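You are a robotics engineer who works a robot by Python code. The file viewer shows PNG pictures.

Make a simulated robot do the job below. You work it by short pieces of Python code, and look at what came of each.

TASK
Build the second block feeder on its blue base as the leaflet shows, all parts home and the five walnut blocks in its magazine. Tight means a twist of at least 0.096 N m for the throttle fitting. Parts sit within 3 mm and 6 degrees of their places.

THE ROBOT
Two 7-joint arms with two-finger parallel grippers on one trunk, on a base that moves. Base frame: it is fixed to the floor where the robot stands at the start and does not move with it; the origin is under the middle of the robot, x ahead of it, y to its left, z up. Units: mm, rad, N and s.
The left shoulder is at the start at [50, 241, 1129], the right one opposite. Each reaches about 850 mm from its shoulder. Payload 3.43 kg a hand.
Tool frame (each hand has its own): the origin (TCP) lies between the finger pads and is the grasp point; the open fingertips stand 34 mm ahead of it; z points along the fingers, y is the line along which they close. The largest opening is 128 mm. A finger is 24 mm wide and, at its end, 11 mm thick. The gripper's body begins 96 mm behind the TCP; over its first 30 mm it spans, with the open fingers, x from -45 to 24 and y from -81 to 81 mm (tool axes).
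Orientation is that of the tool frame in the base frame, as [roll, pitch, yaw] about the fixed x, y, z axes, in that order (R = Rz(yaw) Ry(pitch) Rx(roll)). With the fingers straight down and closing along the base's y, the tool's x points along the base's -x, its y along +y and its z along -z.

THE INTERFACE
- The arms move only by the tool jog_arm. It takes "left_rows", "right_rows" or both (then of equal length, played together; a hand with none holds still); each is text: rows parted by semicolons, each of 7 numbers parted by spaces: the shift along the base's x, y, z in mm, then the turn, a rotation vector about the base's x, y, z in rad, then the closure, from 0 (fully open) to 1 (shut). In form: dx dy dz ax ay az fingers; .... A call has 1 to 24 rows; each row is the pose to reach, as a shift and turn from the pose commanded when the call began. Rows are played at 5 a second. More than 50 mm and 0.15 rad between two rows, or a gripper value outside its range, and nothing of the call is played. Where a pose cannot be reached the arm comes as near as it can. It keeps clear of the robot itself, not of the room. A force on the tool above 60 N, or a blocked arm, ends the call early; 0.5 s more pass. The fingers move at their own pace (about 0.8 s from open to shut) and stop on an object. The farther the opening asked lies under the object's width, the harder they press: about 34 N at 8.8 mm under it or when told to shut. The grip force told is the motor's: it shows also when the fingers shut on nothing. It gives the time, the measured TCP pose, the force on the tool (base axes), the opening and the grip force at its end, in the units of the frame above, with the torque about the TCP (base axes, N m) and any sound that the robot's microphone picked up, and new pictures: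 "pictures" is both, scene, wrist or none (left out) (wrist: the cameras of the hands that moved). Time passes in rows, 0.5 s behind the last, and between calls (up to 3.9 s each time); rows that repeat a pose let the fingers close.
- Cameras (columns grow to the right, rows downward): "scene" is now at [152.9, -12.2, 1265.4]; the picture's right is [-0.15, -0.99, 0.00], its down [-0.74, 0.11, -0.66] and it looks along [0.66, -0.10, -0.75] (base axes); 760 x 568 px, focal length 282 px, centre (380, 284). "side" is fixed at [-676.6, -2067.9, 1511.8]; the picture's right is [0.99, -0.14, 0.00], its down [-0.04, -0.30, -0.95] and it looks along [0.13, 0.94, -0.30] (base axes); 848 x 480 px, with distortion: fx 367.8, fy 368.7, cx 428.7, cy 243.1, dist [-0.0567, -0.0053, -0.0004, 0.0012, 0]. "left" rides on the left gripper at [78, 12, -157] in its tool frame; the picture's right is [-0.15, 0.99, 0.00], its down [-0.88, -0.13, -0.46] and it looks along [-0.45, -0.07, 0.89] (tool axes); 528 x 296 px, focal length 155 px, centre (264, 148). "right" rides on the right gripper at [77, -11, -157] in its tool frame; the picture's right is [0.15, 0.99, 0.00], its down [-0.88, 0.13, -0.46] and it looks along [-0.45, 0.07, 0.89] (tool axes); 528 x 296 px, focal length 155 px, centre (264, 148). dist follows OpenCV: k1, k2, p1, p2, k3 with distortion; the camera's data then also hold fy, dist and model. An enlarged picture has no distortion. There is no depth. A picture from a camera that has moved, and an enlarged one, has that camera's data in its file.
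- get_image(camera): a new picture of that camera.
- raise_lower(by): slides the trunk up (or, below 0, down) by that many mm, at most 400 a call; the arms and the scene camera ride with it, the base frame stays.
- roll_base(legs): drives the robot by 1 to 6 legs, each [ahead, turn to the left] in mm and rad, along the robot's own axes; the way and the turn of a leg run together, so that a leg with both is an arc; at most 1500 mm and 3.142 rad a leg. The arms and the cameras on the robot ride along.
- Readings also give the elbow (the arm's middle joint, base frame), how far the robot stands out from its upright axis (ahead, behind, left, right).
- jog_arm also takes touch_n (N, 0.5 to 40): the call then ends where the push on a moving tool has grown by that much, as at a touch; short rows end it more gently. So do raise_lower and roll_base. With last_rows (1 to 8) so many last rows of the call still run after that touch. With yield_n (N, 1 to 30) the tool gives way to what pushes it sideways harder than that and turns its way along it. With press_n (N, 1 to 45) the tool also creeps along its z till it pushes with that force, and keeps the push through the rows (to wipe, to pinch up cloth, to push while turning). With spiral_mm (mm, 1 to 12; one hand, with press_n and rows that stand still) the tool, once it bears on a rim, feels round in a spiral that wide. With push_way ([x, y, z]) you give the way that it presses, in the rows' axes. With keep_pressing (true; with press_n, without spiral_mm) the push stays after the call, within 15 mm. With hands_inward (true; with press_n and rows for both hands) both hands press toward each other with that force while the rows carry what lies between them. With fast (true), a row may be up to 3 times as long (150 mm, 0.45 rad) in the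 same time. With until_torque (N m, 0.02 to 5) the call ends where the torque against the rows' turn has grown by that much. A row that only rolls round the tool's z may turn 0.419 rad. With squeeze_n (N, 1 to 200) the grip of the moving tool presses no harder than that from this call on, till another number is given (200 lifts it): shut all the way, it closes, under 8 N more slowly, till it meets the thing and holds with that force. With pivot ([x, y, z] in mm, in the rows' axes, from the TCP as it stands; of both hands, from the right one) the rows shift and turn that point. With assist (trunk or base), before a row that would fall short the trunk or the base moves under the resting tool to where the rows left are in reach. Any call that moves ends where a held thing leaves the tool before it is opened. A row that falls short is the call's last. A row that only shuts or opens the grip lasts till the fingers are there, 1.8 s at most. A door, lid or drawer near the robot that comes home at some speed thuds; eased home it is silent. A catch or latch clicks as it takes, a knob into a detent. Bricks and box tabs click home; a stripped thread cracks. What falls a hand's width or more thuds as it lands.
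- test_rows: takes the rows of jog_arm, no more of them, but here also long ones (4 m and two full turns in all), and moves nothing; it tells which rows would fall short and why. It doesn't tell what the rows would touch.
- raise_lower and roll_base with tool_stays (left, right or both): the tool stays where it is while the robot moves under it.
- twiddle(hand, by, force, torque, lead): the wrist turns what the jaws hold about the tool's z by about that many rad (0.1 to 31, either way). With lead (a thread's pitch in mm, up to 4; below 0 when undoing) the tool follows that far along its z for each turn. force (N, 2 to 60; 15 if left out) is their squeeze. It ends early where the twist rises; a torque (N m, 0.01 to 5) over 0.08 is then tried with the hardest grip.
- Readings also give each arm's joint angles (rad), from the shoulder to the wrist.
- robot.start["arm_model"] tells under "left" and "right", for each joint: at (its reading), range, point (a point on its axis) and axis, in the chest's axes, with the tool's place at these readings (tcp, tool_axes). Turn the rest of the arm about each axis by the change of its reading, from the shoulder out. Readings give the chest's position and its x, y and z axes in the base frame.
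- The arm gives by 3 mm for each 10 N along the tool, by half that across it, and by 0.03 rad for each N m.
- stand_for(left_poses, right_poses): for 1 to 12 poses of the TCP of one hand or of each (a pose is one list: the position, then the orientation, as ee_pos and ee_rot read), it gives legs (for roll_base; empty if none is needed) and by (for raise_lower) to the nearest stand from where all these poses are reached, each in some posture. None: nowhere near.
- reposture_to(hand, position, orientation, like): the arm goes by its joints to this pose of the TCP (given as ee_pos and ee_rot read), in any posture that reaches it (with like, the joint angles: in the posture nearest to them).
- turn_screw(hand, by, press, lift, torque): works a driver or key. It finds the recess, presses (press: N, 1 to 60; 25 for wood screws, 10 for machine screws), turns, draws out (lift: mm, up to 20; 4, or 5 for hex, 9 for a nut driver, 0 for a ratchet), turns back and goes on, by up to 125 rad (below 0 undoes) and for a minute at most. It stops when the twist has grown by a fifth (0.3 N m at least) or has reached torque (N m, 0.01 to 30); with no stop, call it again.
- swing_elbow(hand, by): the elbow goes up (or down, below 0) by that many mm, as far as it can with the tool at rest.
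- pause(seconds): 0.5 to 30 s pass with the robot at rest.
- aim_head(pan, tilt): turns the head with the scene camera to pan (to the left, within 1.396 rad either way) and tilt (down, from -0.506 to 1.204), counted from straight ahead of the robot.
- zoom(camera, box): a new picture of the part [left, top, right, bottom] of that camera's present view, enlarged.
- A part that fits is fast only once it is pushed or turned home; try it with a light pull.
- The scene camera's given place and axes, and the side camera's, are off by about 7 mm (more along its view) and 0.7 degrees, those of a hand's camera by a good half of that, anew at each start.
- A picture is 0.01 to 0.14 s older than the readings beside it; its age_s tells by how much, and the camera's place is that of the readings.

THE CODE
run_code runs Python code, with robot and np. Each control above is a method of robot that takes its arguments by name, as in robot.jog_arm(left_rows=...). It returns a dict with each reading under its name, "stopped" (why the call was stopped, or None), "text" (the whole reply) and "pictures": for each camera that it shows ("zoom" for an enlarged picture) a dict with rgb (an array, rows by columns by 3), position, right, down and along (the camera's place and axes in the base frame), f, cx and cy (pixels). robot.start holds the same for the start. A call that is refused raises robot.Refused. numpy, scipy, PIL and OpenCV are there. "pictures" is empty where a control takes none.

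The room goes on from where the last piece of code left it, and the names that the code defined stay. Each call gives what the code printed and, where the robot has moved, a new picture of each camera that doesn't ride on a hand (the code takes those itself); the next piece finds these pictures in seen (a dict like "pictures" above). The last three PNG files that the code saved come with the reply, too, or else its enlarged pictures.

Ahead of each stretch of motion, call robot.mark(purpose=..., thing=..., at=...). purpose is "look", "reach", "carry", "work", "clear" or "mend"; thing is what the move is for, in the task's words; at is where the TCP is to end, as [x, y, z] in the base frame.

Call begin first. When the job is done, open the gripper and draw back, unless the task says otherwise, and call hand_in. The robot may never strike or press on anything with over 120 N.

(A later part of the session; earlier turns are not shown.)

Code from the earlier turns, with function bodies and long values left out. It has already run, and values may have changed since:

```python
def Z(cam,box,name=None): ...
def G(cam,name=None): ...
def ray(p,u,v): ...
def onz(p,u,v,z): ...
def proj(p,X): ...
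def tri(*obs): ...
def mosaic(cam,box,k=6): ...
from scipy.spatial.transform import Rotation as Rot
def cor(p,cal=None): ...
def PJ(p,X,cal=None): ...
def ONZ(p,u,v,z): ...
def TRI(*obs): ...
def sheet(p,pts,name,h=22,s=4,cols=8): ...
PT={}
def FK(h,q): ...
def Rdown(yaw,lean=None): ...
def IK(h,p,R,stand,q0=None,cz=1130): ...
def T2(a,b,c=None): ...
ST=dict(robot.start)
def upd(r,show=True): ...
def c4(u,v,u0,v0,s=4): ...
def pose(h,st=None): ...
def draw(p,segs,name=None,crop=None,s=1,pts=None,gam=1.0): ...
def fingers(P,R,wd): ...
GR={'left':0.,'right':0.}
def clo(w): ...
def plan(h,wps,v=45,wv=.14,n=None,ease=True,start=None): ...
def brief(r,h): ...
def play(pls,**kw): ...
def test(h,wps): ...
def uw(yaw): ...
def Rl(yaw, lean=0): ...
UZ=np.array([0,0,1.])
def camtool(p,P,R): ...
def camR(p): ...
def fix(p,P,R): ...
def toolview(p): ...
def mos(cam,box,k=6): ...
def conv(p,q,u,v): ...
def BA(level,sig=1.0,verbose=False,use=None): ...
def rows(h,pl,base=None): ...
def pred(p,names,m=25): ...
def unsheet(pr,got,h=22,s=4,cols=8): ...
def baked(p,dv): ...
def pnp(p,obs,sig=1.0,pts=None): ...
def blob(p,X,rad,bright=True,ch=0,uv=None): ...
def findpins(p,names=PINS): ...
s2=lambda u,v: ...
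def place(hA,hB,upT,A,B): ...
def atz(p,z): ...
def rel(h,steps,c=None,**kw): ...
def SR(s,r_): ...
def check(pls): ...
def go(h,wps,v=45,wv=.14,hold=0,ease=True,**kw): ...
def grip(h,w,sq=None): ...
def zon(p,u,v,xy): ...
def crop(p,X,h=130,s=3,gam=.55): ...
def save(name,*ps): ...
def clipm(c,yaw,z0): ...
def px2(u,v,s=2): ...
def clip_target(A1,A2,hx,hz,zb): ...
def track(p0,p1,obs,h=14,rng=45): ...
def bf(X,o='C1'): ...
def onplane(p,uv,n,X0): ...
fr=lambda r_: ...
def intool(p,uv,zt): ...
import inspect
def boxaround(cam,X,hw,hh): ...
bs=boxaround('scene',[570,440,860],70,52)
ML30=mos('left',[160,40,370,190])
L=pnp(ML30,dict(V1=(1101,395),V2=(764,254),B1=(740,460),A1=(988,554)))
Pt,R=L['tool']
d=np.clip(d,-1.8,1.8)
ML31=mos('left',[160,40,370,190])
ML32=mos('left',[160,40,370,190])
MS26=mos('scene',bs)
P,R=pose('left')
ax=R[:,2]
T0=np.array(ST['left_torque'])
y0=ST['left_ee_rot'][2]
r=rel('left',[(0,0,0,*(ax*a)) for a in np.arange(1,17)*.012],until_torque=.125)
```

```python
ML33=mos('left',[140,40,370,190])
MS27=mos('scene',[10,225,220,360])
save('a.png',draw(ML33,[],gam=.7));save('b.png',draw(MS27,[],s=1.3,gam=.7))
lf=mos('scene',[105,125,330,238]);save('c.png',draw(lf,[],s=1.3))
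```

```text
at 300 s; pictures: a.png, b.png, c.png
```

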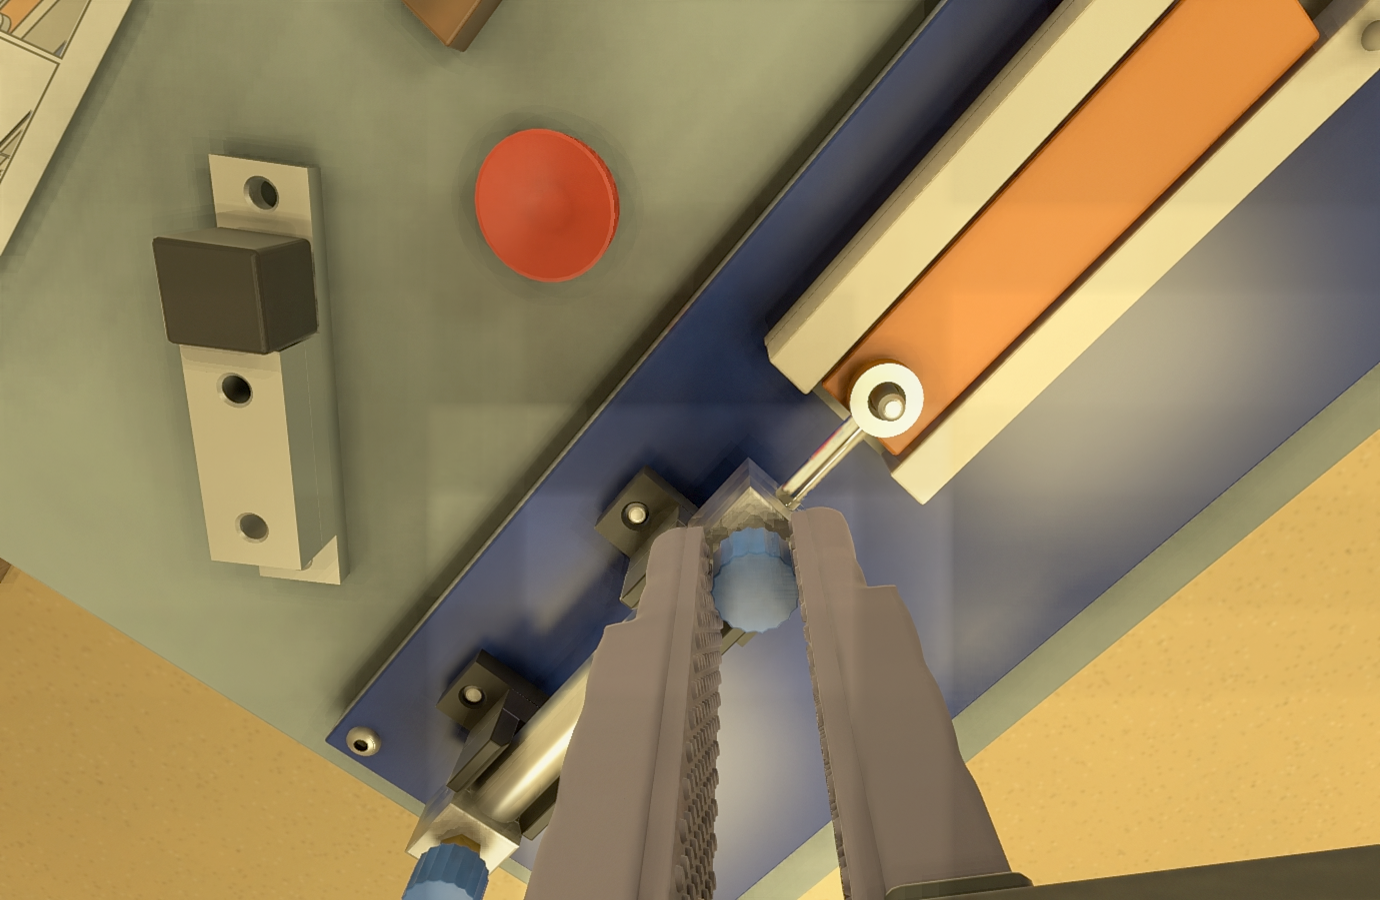

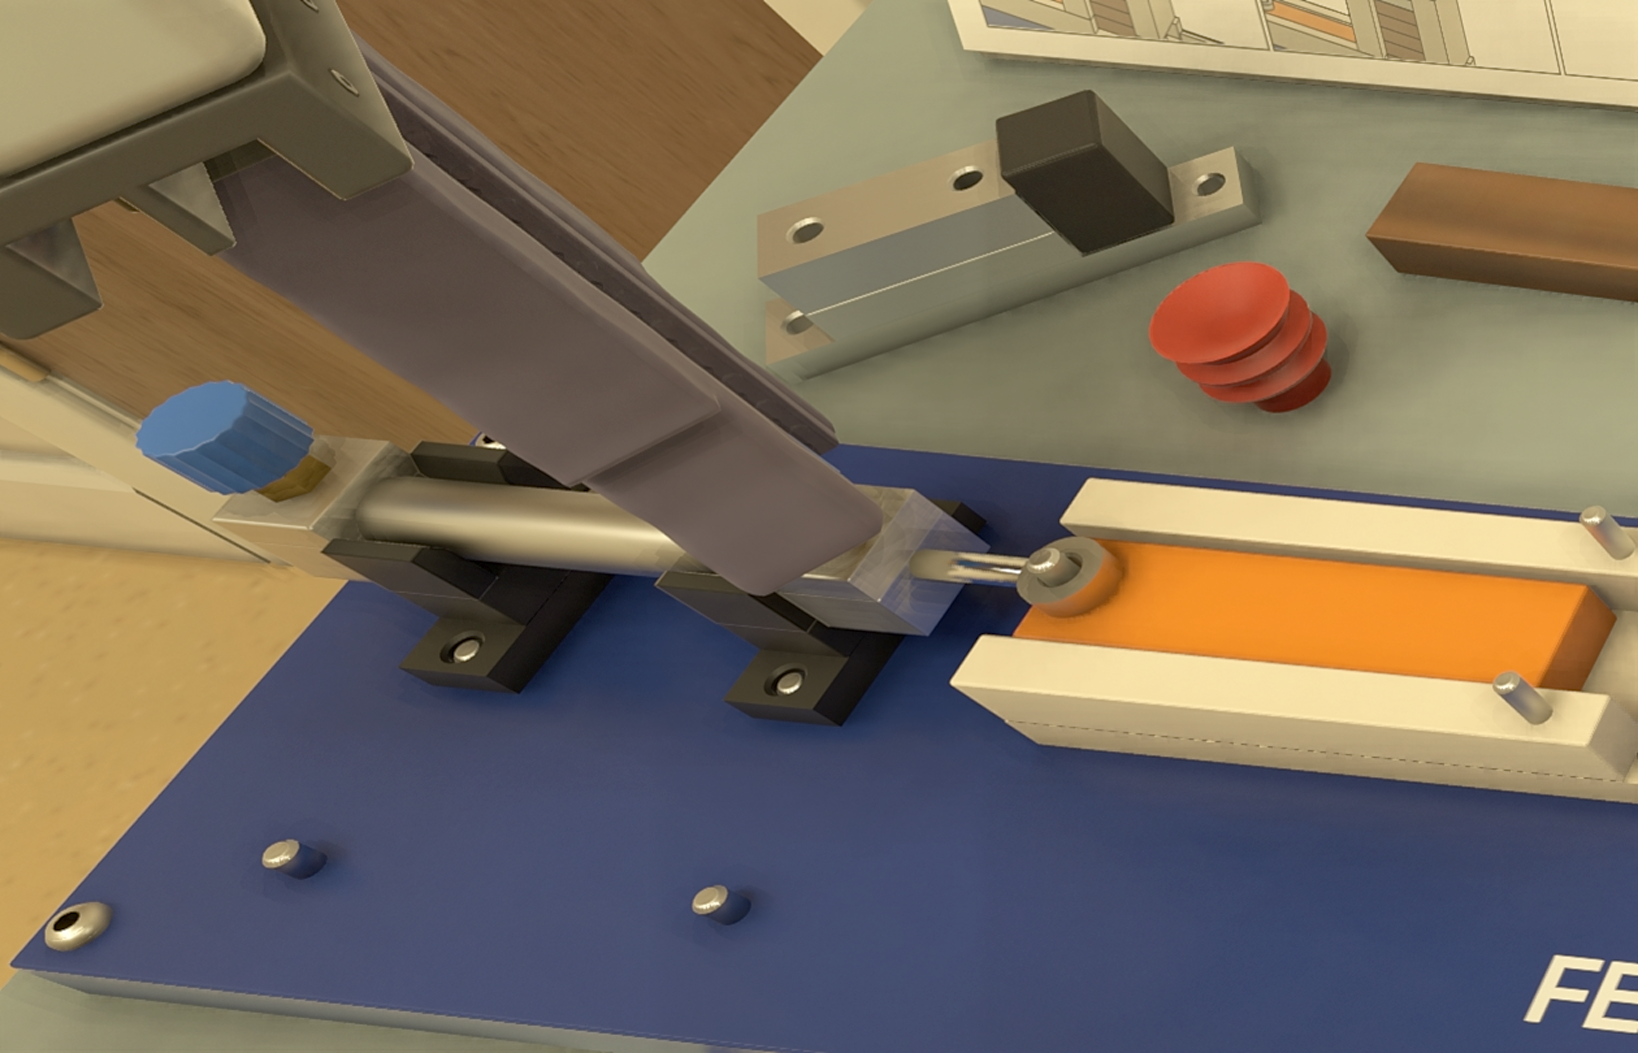

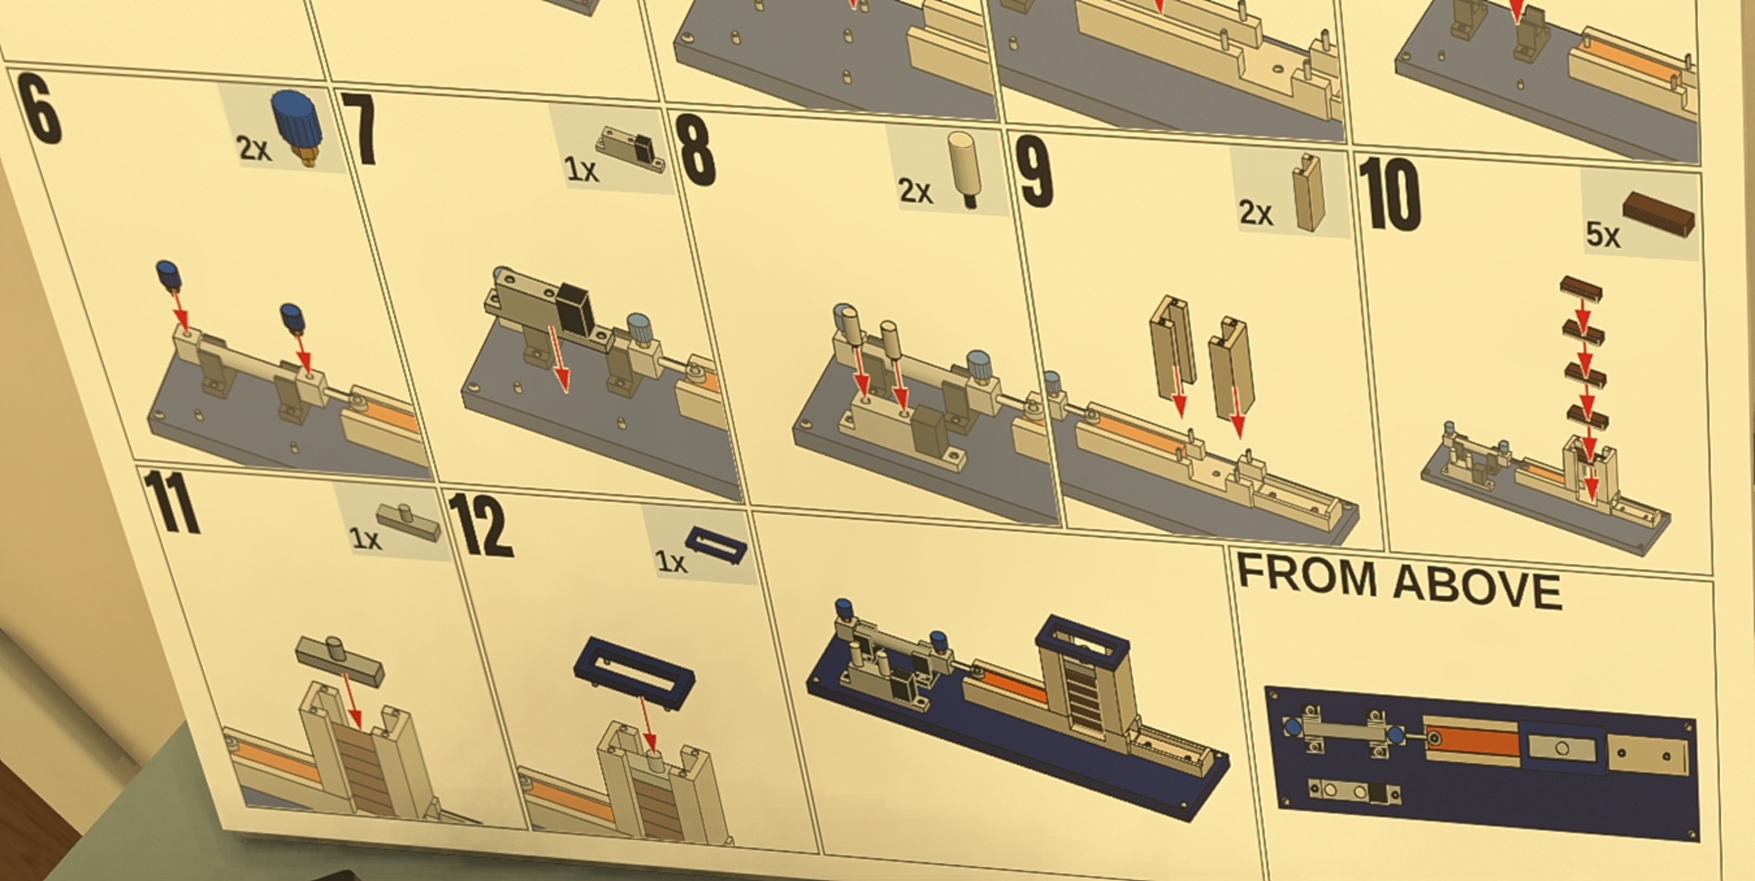

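```python
L=pnp(ML33,dict(B2=(636,513),A2=(472,694),vp1=(252,526),vp2=(235,389)))
S=pnp(MS27,{k:px2(*v,1.3) for k,v in dict(V1=(279,854),V2=(709,900),A1=(465,650),B1=(788,682),vp1=(806,230),vp2=(966,179)).items()})
for n,a,b in [('vh2',(261,193),(1210,185)),('vp2',(235,389),(966,179)),('vp1',(252,526),(806,230)),('c_top_near',(301,566),(759,277)),('c_top_far',(212,561),(759,216)),('foot_far',(209,154),(1234,147)),('foot_near',(308,167),(1246,201)),('coil_a',(258,253),(1099,145)),('coil_b',(153,239),(1089,91)),('coil_c',(265,352),(1003,176))]:
    X,e=TRI((L,*a),(S,*px2(*b,1.3)));print(n,X,e)
    if n=='vh2':PT['vh2']=X
print(ONZ(S,*px2(797,322,1.3),828),PT['vh1'])
print(np.linalg.norm(PT['vh2']-PT['vh1']),np.linalg.norm(PT['V1']-PT['V2']))
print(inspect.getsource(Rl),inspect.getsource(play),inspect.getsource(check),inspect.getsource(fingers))
```

```text
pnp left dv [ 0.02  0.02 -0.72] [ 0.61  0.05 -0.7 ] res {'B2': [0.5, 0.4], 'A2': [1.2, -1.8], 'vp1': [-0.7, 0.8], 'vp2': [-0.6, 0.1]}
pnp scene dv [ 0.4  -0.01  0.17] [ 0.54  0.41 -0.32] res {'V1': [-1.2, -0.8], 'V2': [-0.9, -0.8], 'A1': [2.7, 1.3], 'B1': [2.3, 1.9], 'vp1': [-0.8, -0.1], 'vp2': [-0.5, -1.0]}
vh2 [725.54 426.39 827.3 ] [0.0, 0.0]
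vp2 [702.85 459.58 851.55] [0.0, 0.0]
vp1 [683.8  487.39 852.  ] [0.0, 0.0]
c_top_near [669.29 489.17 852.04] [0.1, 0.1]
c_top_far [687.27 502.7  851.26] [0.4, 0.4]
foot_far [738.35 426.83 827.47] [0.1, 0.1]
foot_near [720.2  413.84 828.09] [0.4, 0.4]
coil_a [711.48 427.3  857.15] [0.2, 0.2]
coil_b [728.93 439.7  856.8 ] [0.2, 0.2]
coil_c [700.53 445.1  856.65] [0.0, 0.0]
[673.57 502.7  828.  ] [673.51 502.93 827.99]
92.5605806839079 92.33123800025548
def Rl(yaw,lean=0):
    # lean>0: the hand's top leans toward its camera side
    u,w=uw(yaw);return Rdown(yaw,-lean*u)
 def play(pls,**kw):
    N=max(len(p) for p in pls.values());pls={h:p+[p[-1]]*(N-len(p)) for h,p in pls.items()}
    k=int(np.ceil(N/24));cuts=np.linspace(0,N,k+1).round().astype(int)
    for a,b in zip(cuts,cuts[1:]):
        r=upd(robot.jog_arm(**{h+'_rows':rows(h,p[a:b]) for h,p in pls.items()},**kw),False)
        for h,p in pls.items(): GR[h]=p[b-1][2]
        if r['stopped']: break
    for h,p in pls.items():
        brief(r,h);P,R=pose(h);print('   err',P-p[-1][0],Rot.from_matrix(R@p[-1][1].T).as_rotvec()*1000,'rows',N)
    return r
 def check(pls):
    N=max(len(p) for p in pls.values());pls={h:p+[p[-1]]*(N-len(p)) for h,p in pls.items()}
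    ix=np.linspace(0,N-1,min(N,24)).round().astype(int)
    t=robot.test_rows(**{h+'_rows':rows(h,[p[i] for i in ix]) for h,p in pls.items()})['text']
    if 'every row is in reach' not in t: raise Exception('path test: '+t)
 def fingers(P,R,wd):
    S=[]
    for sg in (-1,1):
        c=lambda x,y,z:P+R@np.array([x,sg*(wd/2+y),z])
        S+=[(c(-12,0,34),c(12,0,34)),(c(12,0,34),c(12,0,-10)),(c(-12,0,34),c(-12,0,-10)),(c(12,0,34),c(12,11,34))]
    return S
at 300 s; pictures: none, as the robot has not moved
```

```python
vc=(PT['vh1']+PT['vh2'])/2;d=PT['vh1']-PT['vh2'];vy=np.arctan2(-d[0],d[1]);print(vc,vy)
Rv=Rl(vy+np.pi/2);Pg=atz(vc,866)
robot.mark(purpose='clear',thing='second throttle fitting',at=[592,404,945])
rel('left',[(0,0,0)],c=clo(36))
P,R=pose('left')
robot.mark(purpose='reach',thing='valve',at=Pg.tolist())
r=go('left',[(atz(P,945),None,clo(38)),(atz((P+Pg)/2,955),None,clo(44)),(atz(Pg,915),Rv,clo(44)),(Pg,Rv,clo(44))],v=35)
ML34=mos('left',[150,40,400,200]);MS28=mos('scene',[10,225,220,360])
save('a.png',draw(ML34,[],gam=.7));save('b.png',draw(MS28,[],s=1.3,gam=.7))
```

```text
[699.53 464.66 827.65] 0.5970619627261475
t=300.4 left pos [592.3 403.8 917.5] rot [3.139, 0.018, -0.695] F [-0.1, -0.3, -0.1] T [-0.01, 0.0, -0.03] w 36.2 g 0.0 q [0.768, 1.333, -0.564, 1.96, -1.649, 1.854, -0.25] elbow [326.2, 507.5, 1080.4] chest [251.3, -40.1, 1123.8] stopped: None
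   >> left joints allow a turn about the tool's z of: [2.618, -3.142]
t=302.5 left pos [701.2 465.2 867. ] rot [3.136, 0.0, -0.969] F [-0.8, -0.1, 0.0] T [0.02, -0.02, 0.02] w 43.5 g 0.1 q [1.07, 1.087, -0.92, 1.384, -1.827, 1.724, -0.848] elbow [405.4, 481.7, 1063.3] chest [251.9, -40.2, 1127.9] stopped: None
   >> left joints allow a turn about the tool's z of: [2.094, -3.84]
   err [1.67 0.54 1.  ] [-3.16  4.62  4.73] rows 8
at 303 s; pictures: scene, side, a.png, b.png
```

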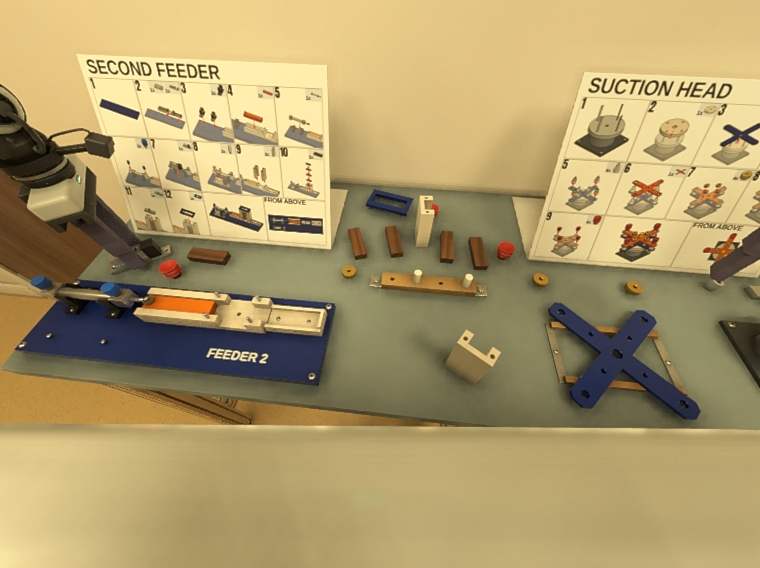

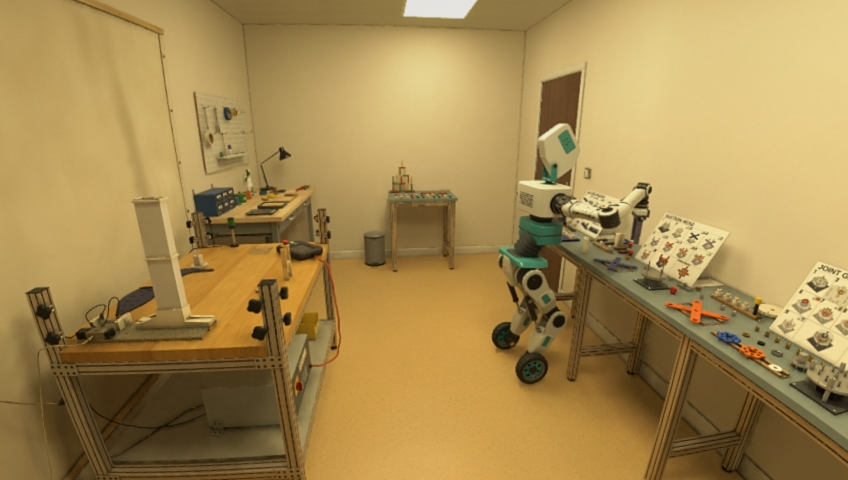

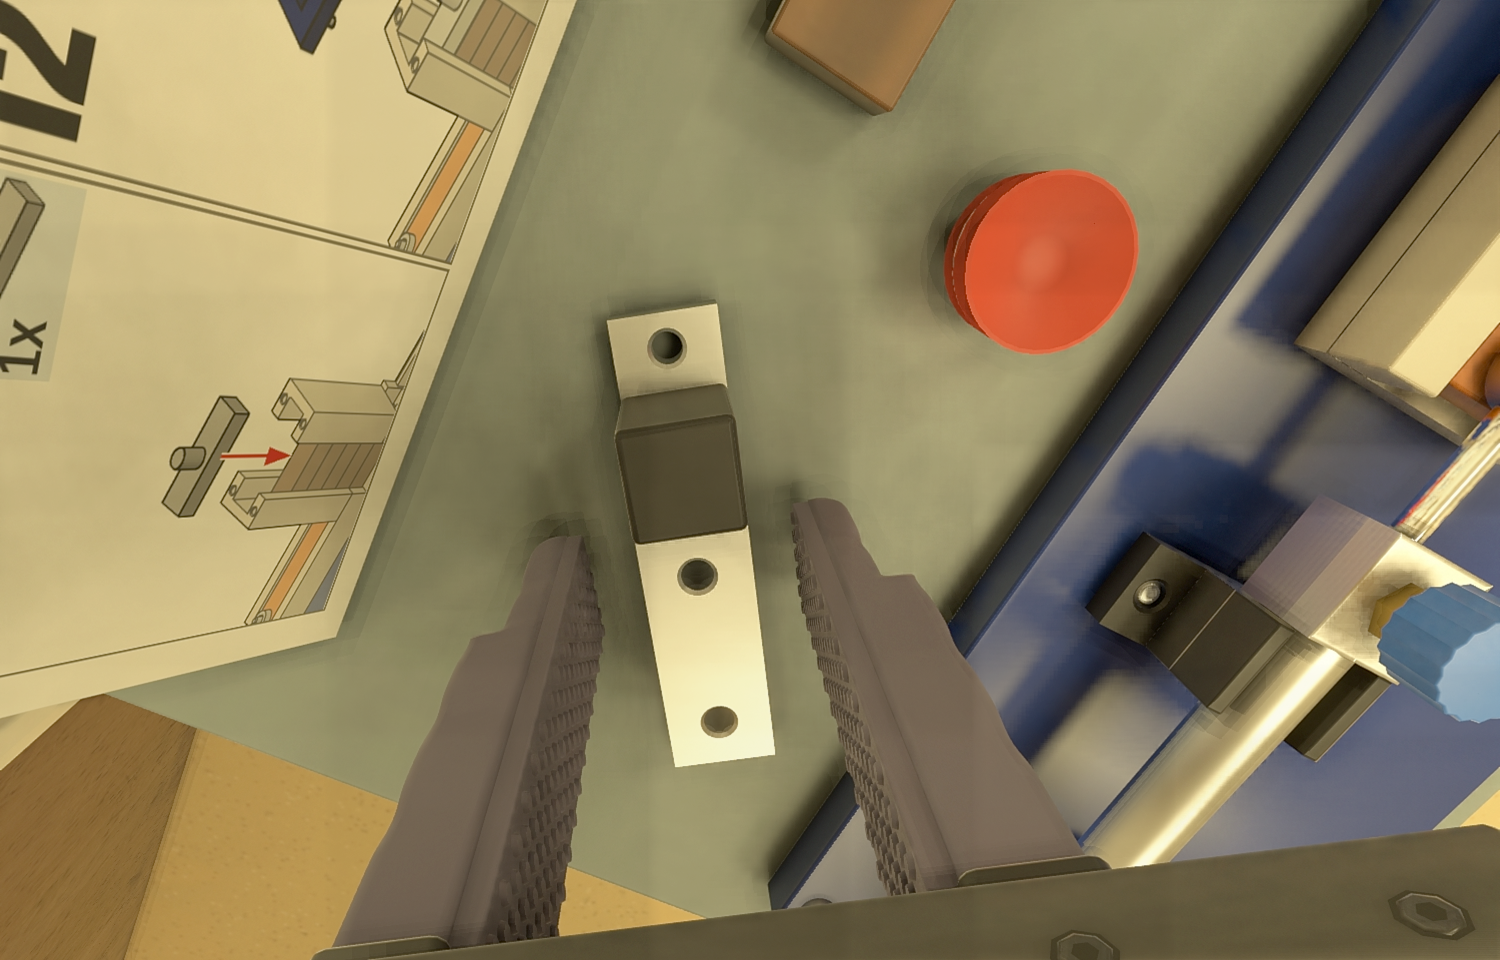

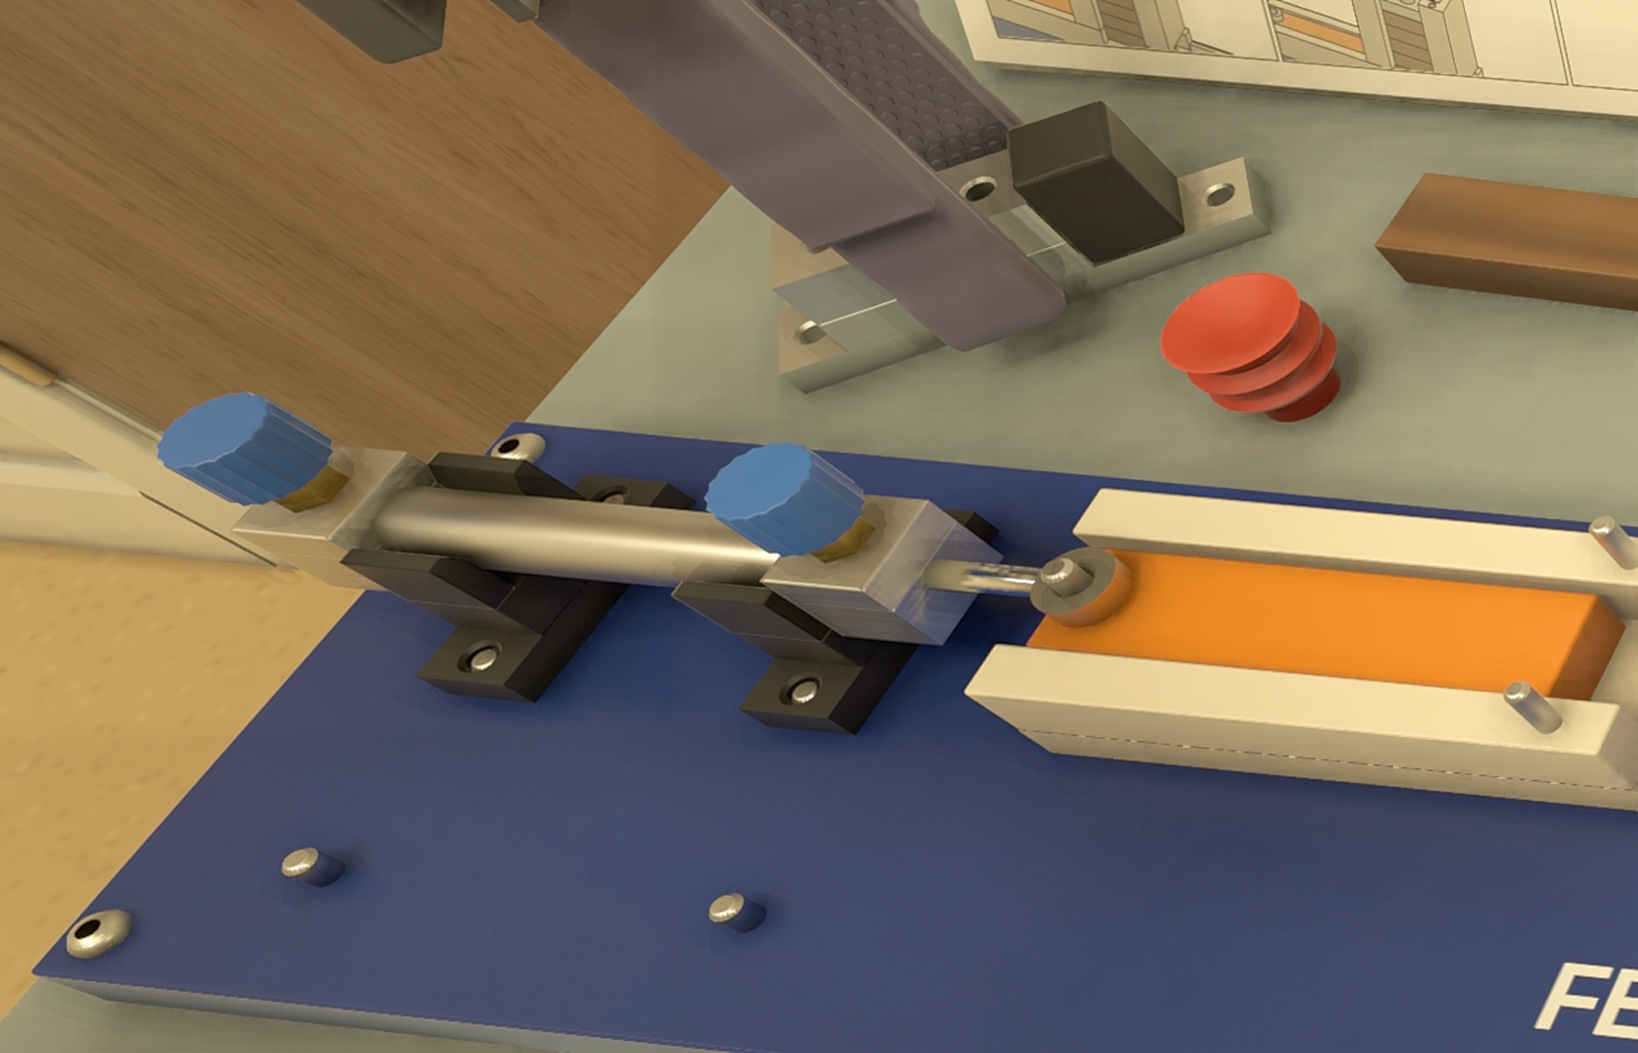

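```python
L=pnp(ML34,dict(vh2=(666,346),vp2=(697,576),vp1=(719,721),B2=(1149,593)))
P,R=L['tool'];print(P,[R.T@(PT[n]-P) for n in ('vh1','vh2','vp1','vp2')])
off=(R.T@(vc-P))[1];print(off)
if abs(off)>1.2: rel('left',[tuple(R[:,1]*off)])
grip('left',6)
ML35=mos('left',[150,40,400,200]);save('a.png',draw(ML35,[],gam=.7))
```

```text
pnp left dv [0.84 0.4  0.71] [-0.22  0.01 -0.89] res {'vh2': [-0.4, -0.0], 'vp2': [0.7, -0.0], 'vp1': [0.4, 0.9], 'B2': [-0.6, -0.7]}
[700.36 465.56 866.32] [array([-46.07,   0.76,  38.26]), array([46.49,  1.24, 39.1 ]), array([-27.62,   1.  ,  14.29]), array([ 6.43,  1.32, 14.35])]
1.0002509428740076
t=303.3 left pos [701.3 465.3 867. ] rot [3.136, 0.0, -0.969] F [0.6, 0.1, -0.2] T [0.01, -0.05, 0.0] w 21.6 g 33.9 q [1.07, 1.087, -0.918, 1.384, -1.827, 1.723, -0.846] elbow [405.4, 481.7, 1063.3] chest [251.9, -40.1, 1127.9] stopped: None
   >> left joints allow a turn about the tool's z of: [2.094, -3.84]
at 303 s; pictures: scene, side, a.png
```

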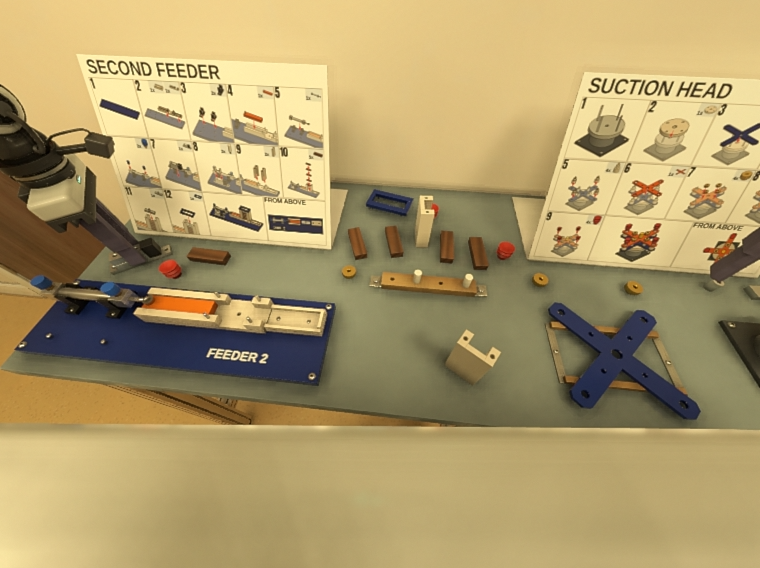

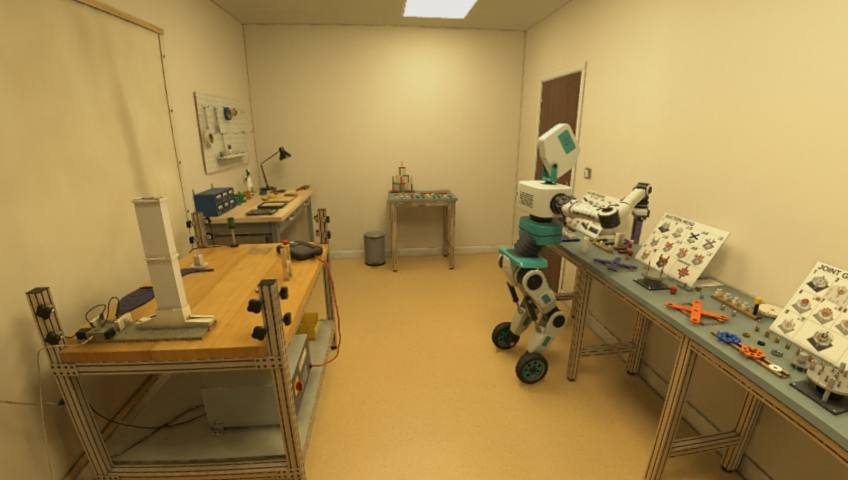

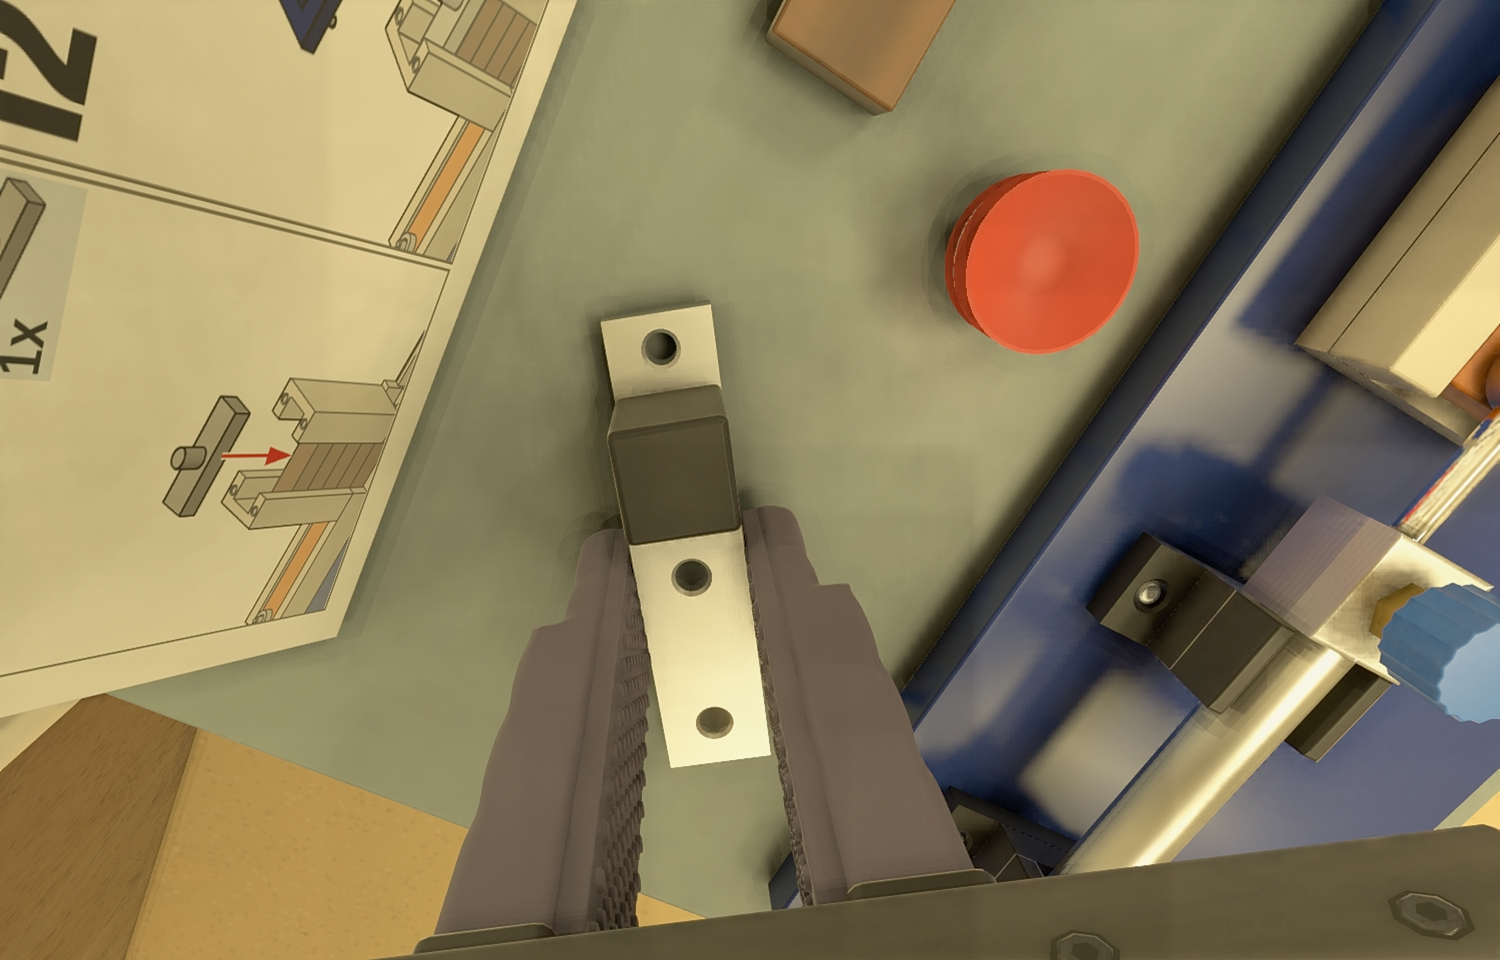

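```python
P,R=L['tool'];up=R.T@UZ
h2=intool(ML35,(660,347),39.1);hp2=intool(ML35,(691,577),14.35);hp1=intool(ML35,(714,722),14.3);print(h2,hp2,hp1)
a=(hp1-hp2)/np.linalg.norm(hp1-hp2);h1=np.array([h2[0]-92.5,hp1[1]+(hp1[1]-h2[1])*18.4/74,38.3]);print(h1)
Pv,Rv=place(h1,h2,up,atz(PT['V1'],835+8),atz(PT['V2'],835+8));print(Pv,Rot.from_matrix(Rv).as_euler('xyz'))
P,R=pose('left')
robot.mark(purpose='carry',thing='valve',at=Pv.tolist())
r=go('left',[(atz(P,915),None,None),(atz(P*.8+Pv*.2,965),None,None),(atz(P*.1+Pv*.9,965),Rv,None),(atz(Pv,930),Rv,None),(Pv+[0,0,14],Rv,None)],v=35)
ML36=mos('left',[150,40,400,200]);MS29=mos('scene',[10,255,190,375])
save('a.png',draw(ML36,[],gam=.7));save('b.png',draw(MS29,[],s=1.5,gam=.7))
```

```text
[46.46  0.09 39.1 ] [ 6.42 -0.02 14.35] [-27.48  -0.14  14.3 ]
[-46.04  -0.19  38.3 ]
[526.38 459.07 881.7 ] [ 3.14 -0.01 -1.58]
t=306.1 left pos [523.7 457.8 894. ] rot [3.141, -0.007, -1.583] F [1.1, 0.3, -1.1] T [0.04, -0.02, 0.0] w 21.6 g 34.0 q [1.038, 1.747, -1.087, 2.046, -1.504, 1.492, -1.347] elbow [225.8, 506.6, 1151.9] chest [250.8, -39.3, 1126.0] stopped: None
   >> left joints allow a turn about the tool's z of: [1.571, -4.363]
   err [-2.68 -1.27 -1.7 ] [ 1.57 -4.65  1.76] rows 11
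at 306 s; pictures: scene, side, a.png, b.png
```

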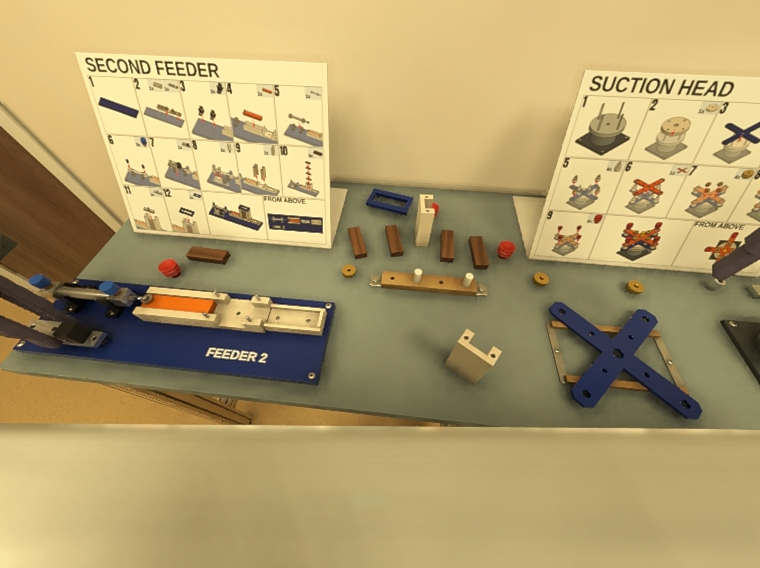

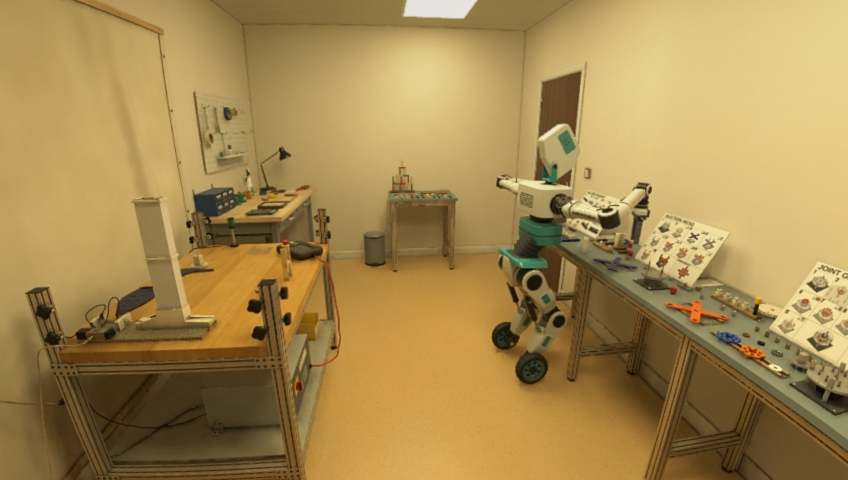

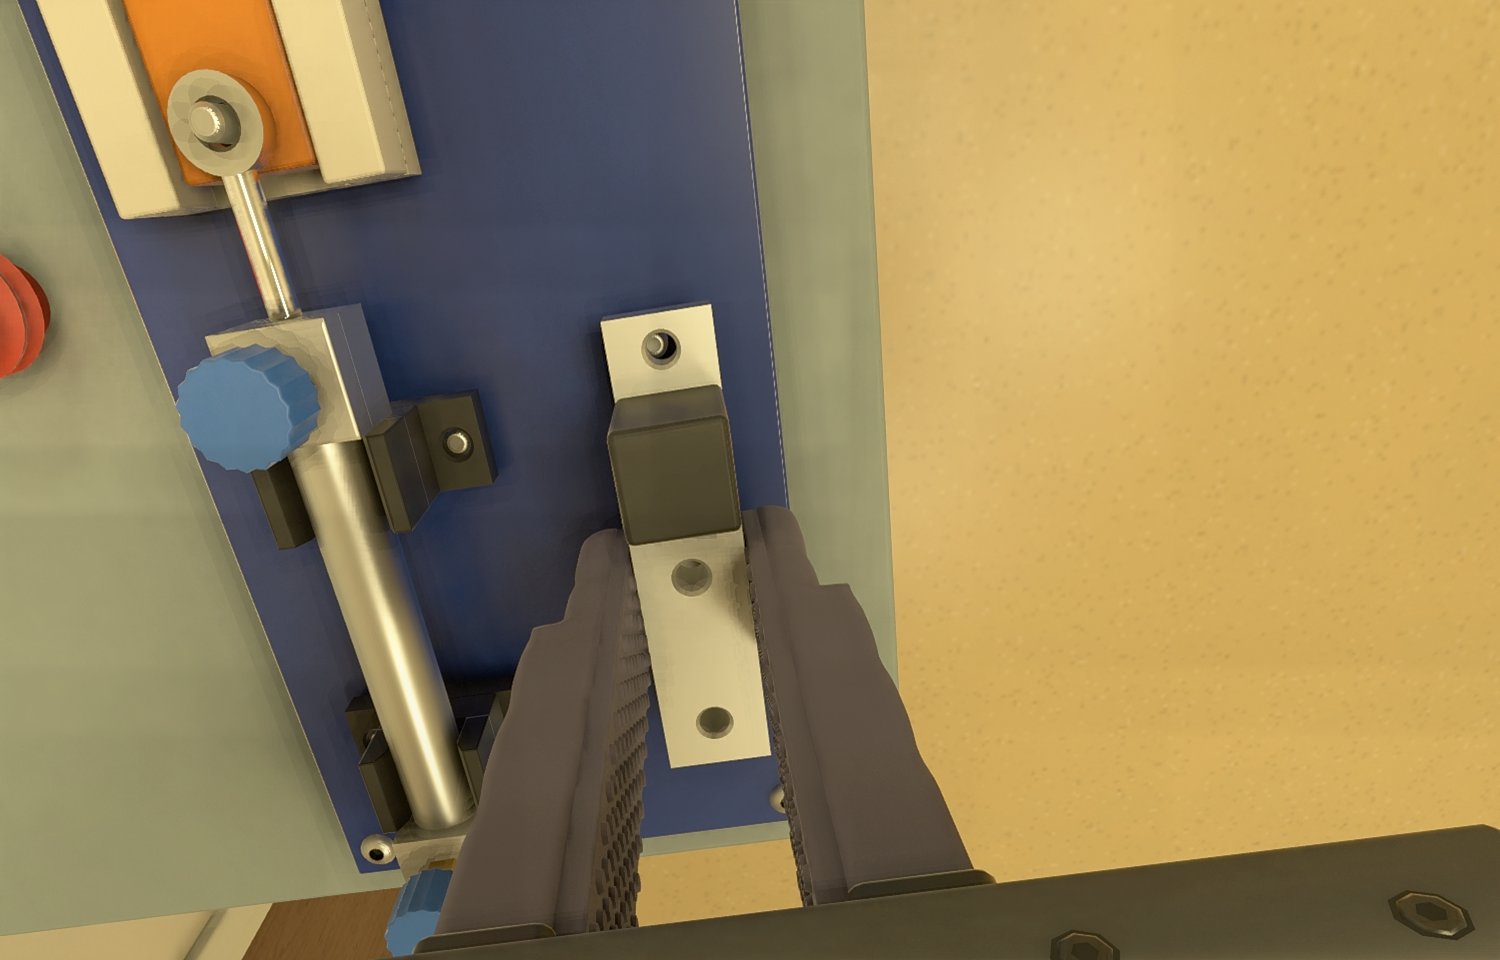

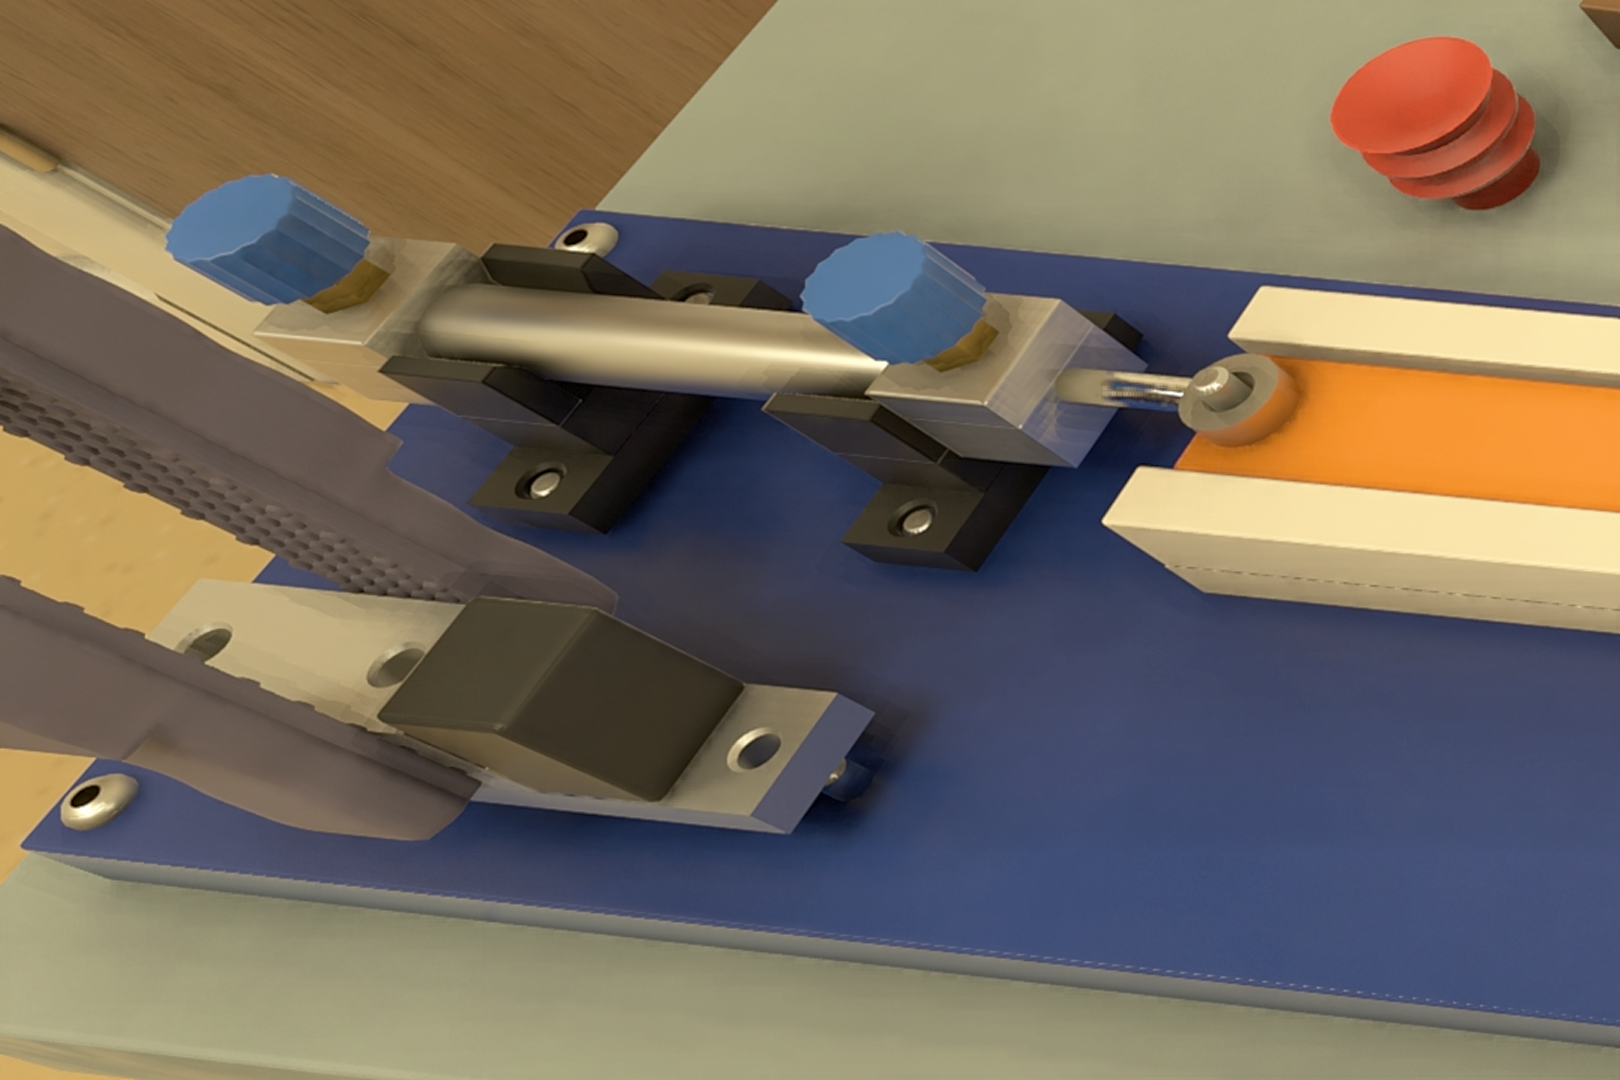

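```python
PT['K2']=np.array([592.5,404.0,895.8]);PT['K1']=np.array([594.6,520.4,895.8])
L=pnp(ML36,dict(V2=(654,344),B1=(456,442),SBL=(376,854),K2=(238,409)))
S=pnp(MS29,{k:px2(*v,1.5) for k,v in dict(A1=(544,484),B1=(917,521),SFL=(85,796),SBL=(574,237),K2=(868,277),K1=(236,219)).items()})
P,R=L['tool'];print(P,P+R@h1-PT['V1'],P+R@h2-PT['V2'])
print(TRI((L,660,347),(S,*px2(754,750,1.5))),P+R@h2)
print(TRI((L,714,722),(S,*px2(203,646,1.5))),P+R@hp1)
print(TRI((L,204,119),(S,*px2(1210,379,1.5))))
print(Pv-P,Rot.from_matrix(Rv@R.T).as_rotvec())
```

```text
pnp left dv [-0.32  0.72 -0.42] [ 1.69  1.08 -1.17] res {'V2': [-0.3, -1.3], 'B1': [2.8, -0.6], 'SBL': [0.2, -0.7], 'K2': [-1.4, 3.5]}
pnp scene dv [ 0.99 -0.01 -0.67] [-0.35  0.57  0.5 ] res {'A1': [3.1, 0.9], 'B1': [1.6, 1.2], 'SFL': [-1.1, -0.6], 'SBL': [0.3, 0.2], 'K2': [-1.0, -0.2], 'K1': [-1.0, -1.5]}
[524.31 458.05 894.95] [-2.04 -0.94 14.54] [-1.78 -1.12 14.58]
(array([523.41, 411.47, 855.37]), [0.3, 0.3]) [523.65 411.25 856.27]
(array([524.76, 486.95, 877.96]), [0.1, 0.1]) [524.73 485.4  880.41]
(array([591.64, 360.33, 870.92]), [0.2, 0.2])
[  2.07   1.02 -13.26] [ 0.  0. -0.]
at 306 s; pictures: none, as the robot has not moved
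```

```python
robot.mark(purpose='carry',thing='valve',at=Pv.tolist())
r=rel('left',[(2,1,-2),(2,1,-4)]+[(2,1,-z) for z in (7,10,13,15,17,19)],touch_n=16)
print([l for l in r['text'].split('\n') if 'heard' in l])
ML37=mos('left',[150,40,400,200]);MS30=mos('scene',[10,255,190,375])
save('a.png',draw(ML37,[],gam=.7));save('b.png',draw(MS30,[],s=1.5,gam=.7))
```

```text
t=308.0 left pos [526.9 458.  888.7] rot [3.138, -0.007, -1.582] F [-1.6, -3.3, 1.7] T [0.04, 0.12, 0.03] w 21.6 g 34.4 q [1.025, 1.733, -1.091, 2.033, -1.515, 1.482, -1.347] elbow [234.3, 510.6, 1151.4] chest [250.6, -39.8, 1125.9] stopped: stopped in row 7 (left hand): the force on the tool changed by as much as was asked; the commanded pose now lies on the row's line, as far along as the tool got
   >> left joints allow a turn about the tool's z of: [1.571, -4.363] | stopped in row 7 (left hand): the force on the tool changed by as much as was asked; the commanded pose now lies on the row's line, as far along as the tool got
[]
at 308 s; pictures: scene, side, a.png, b.png
```

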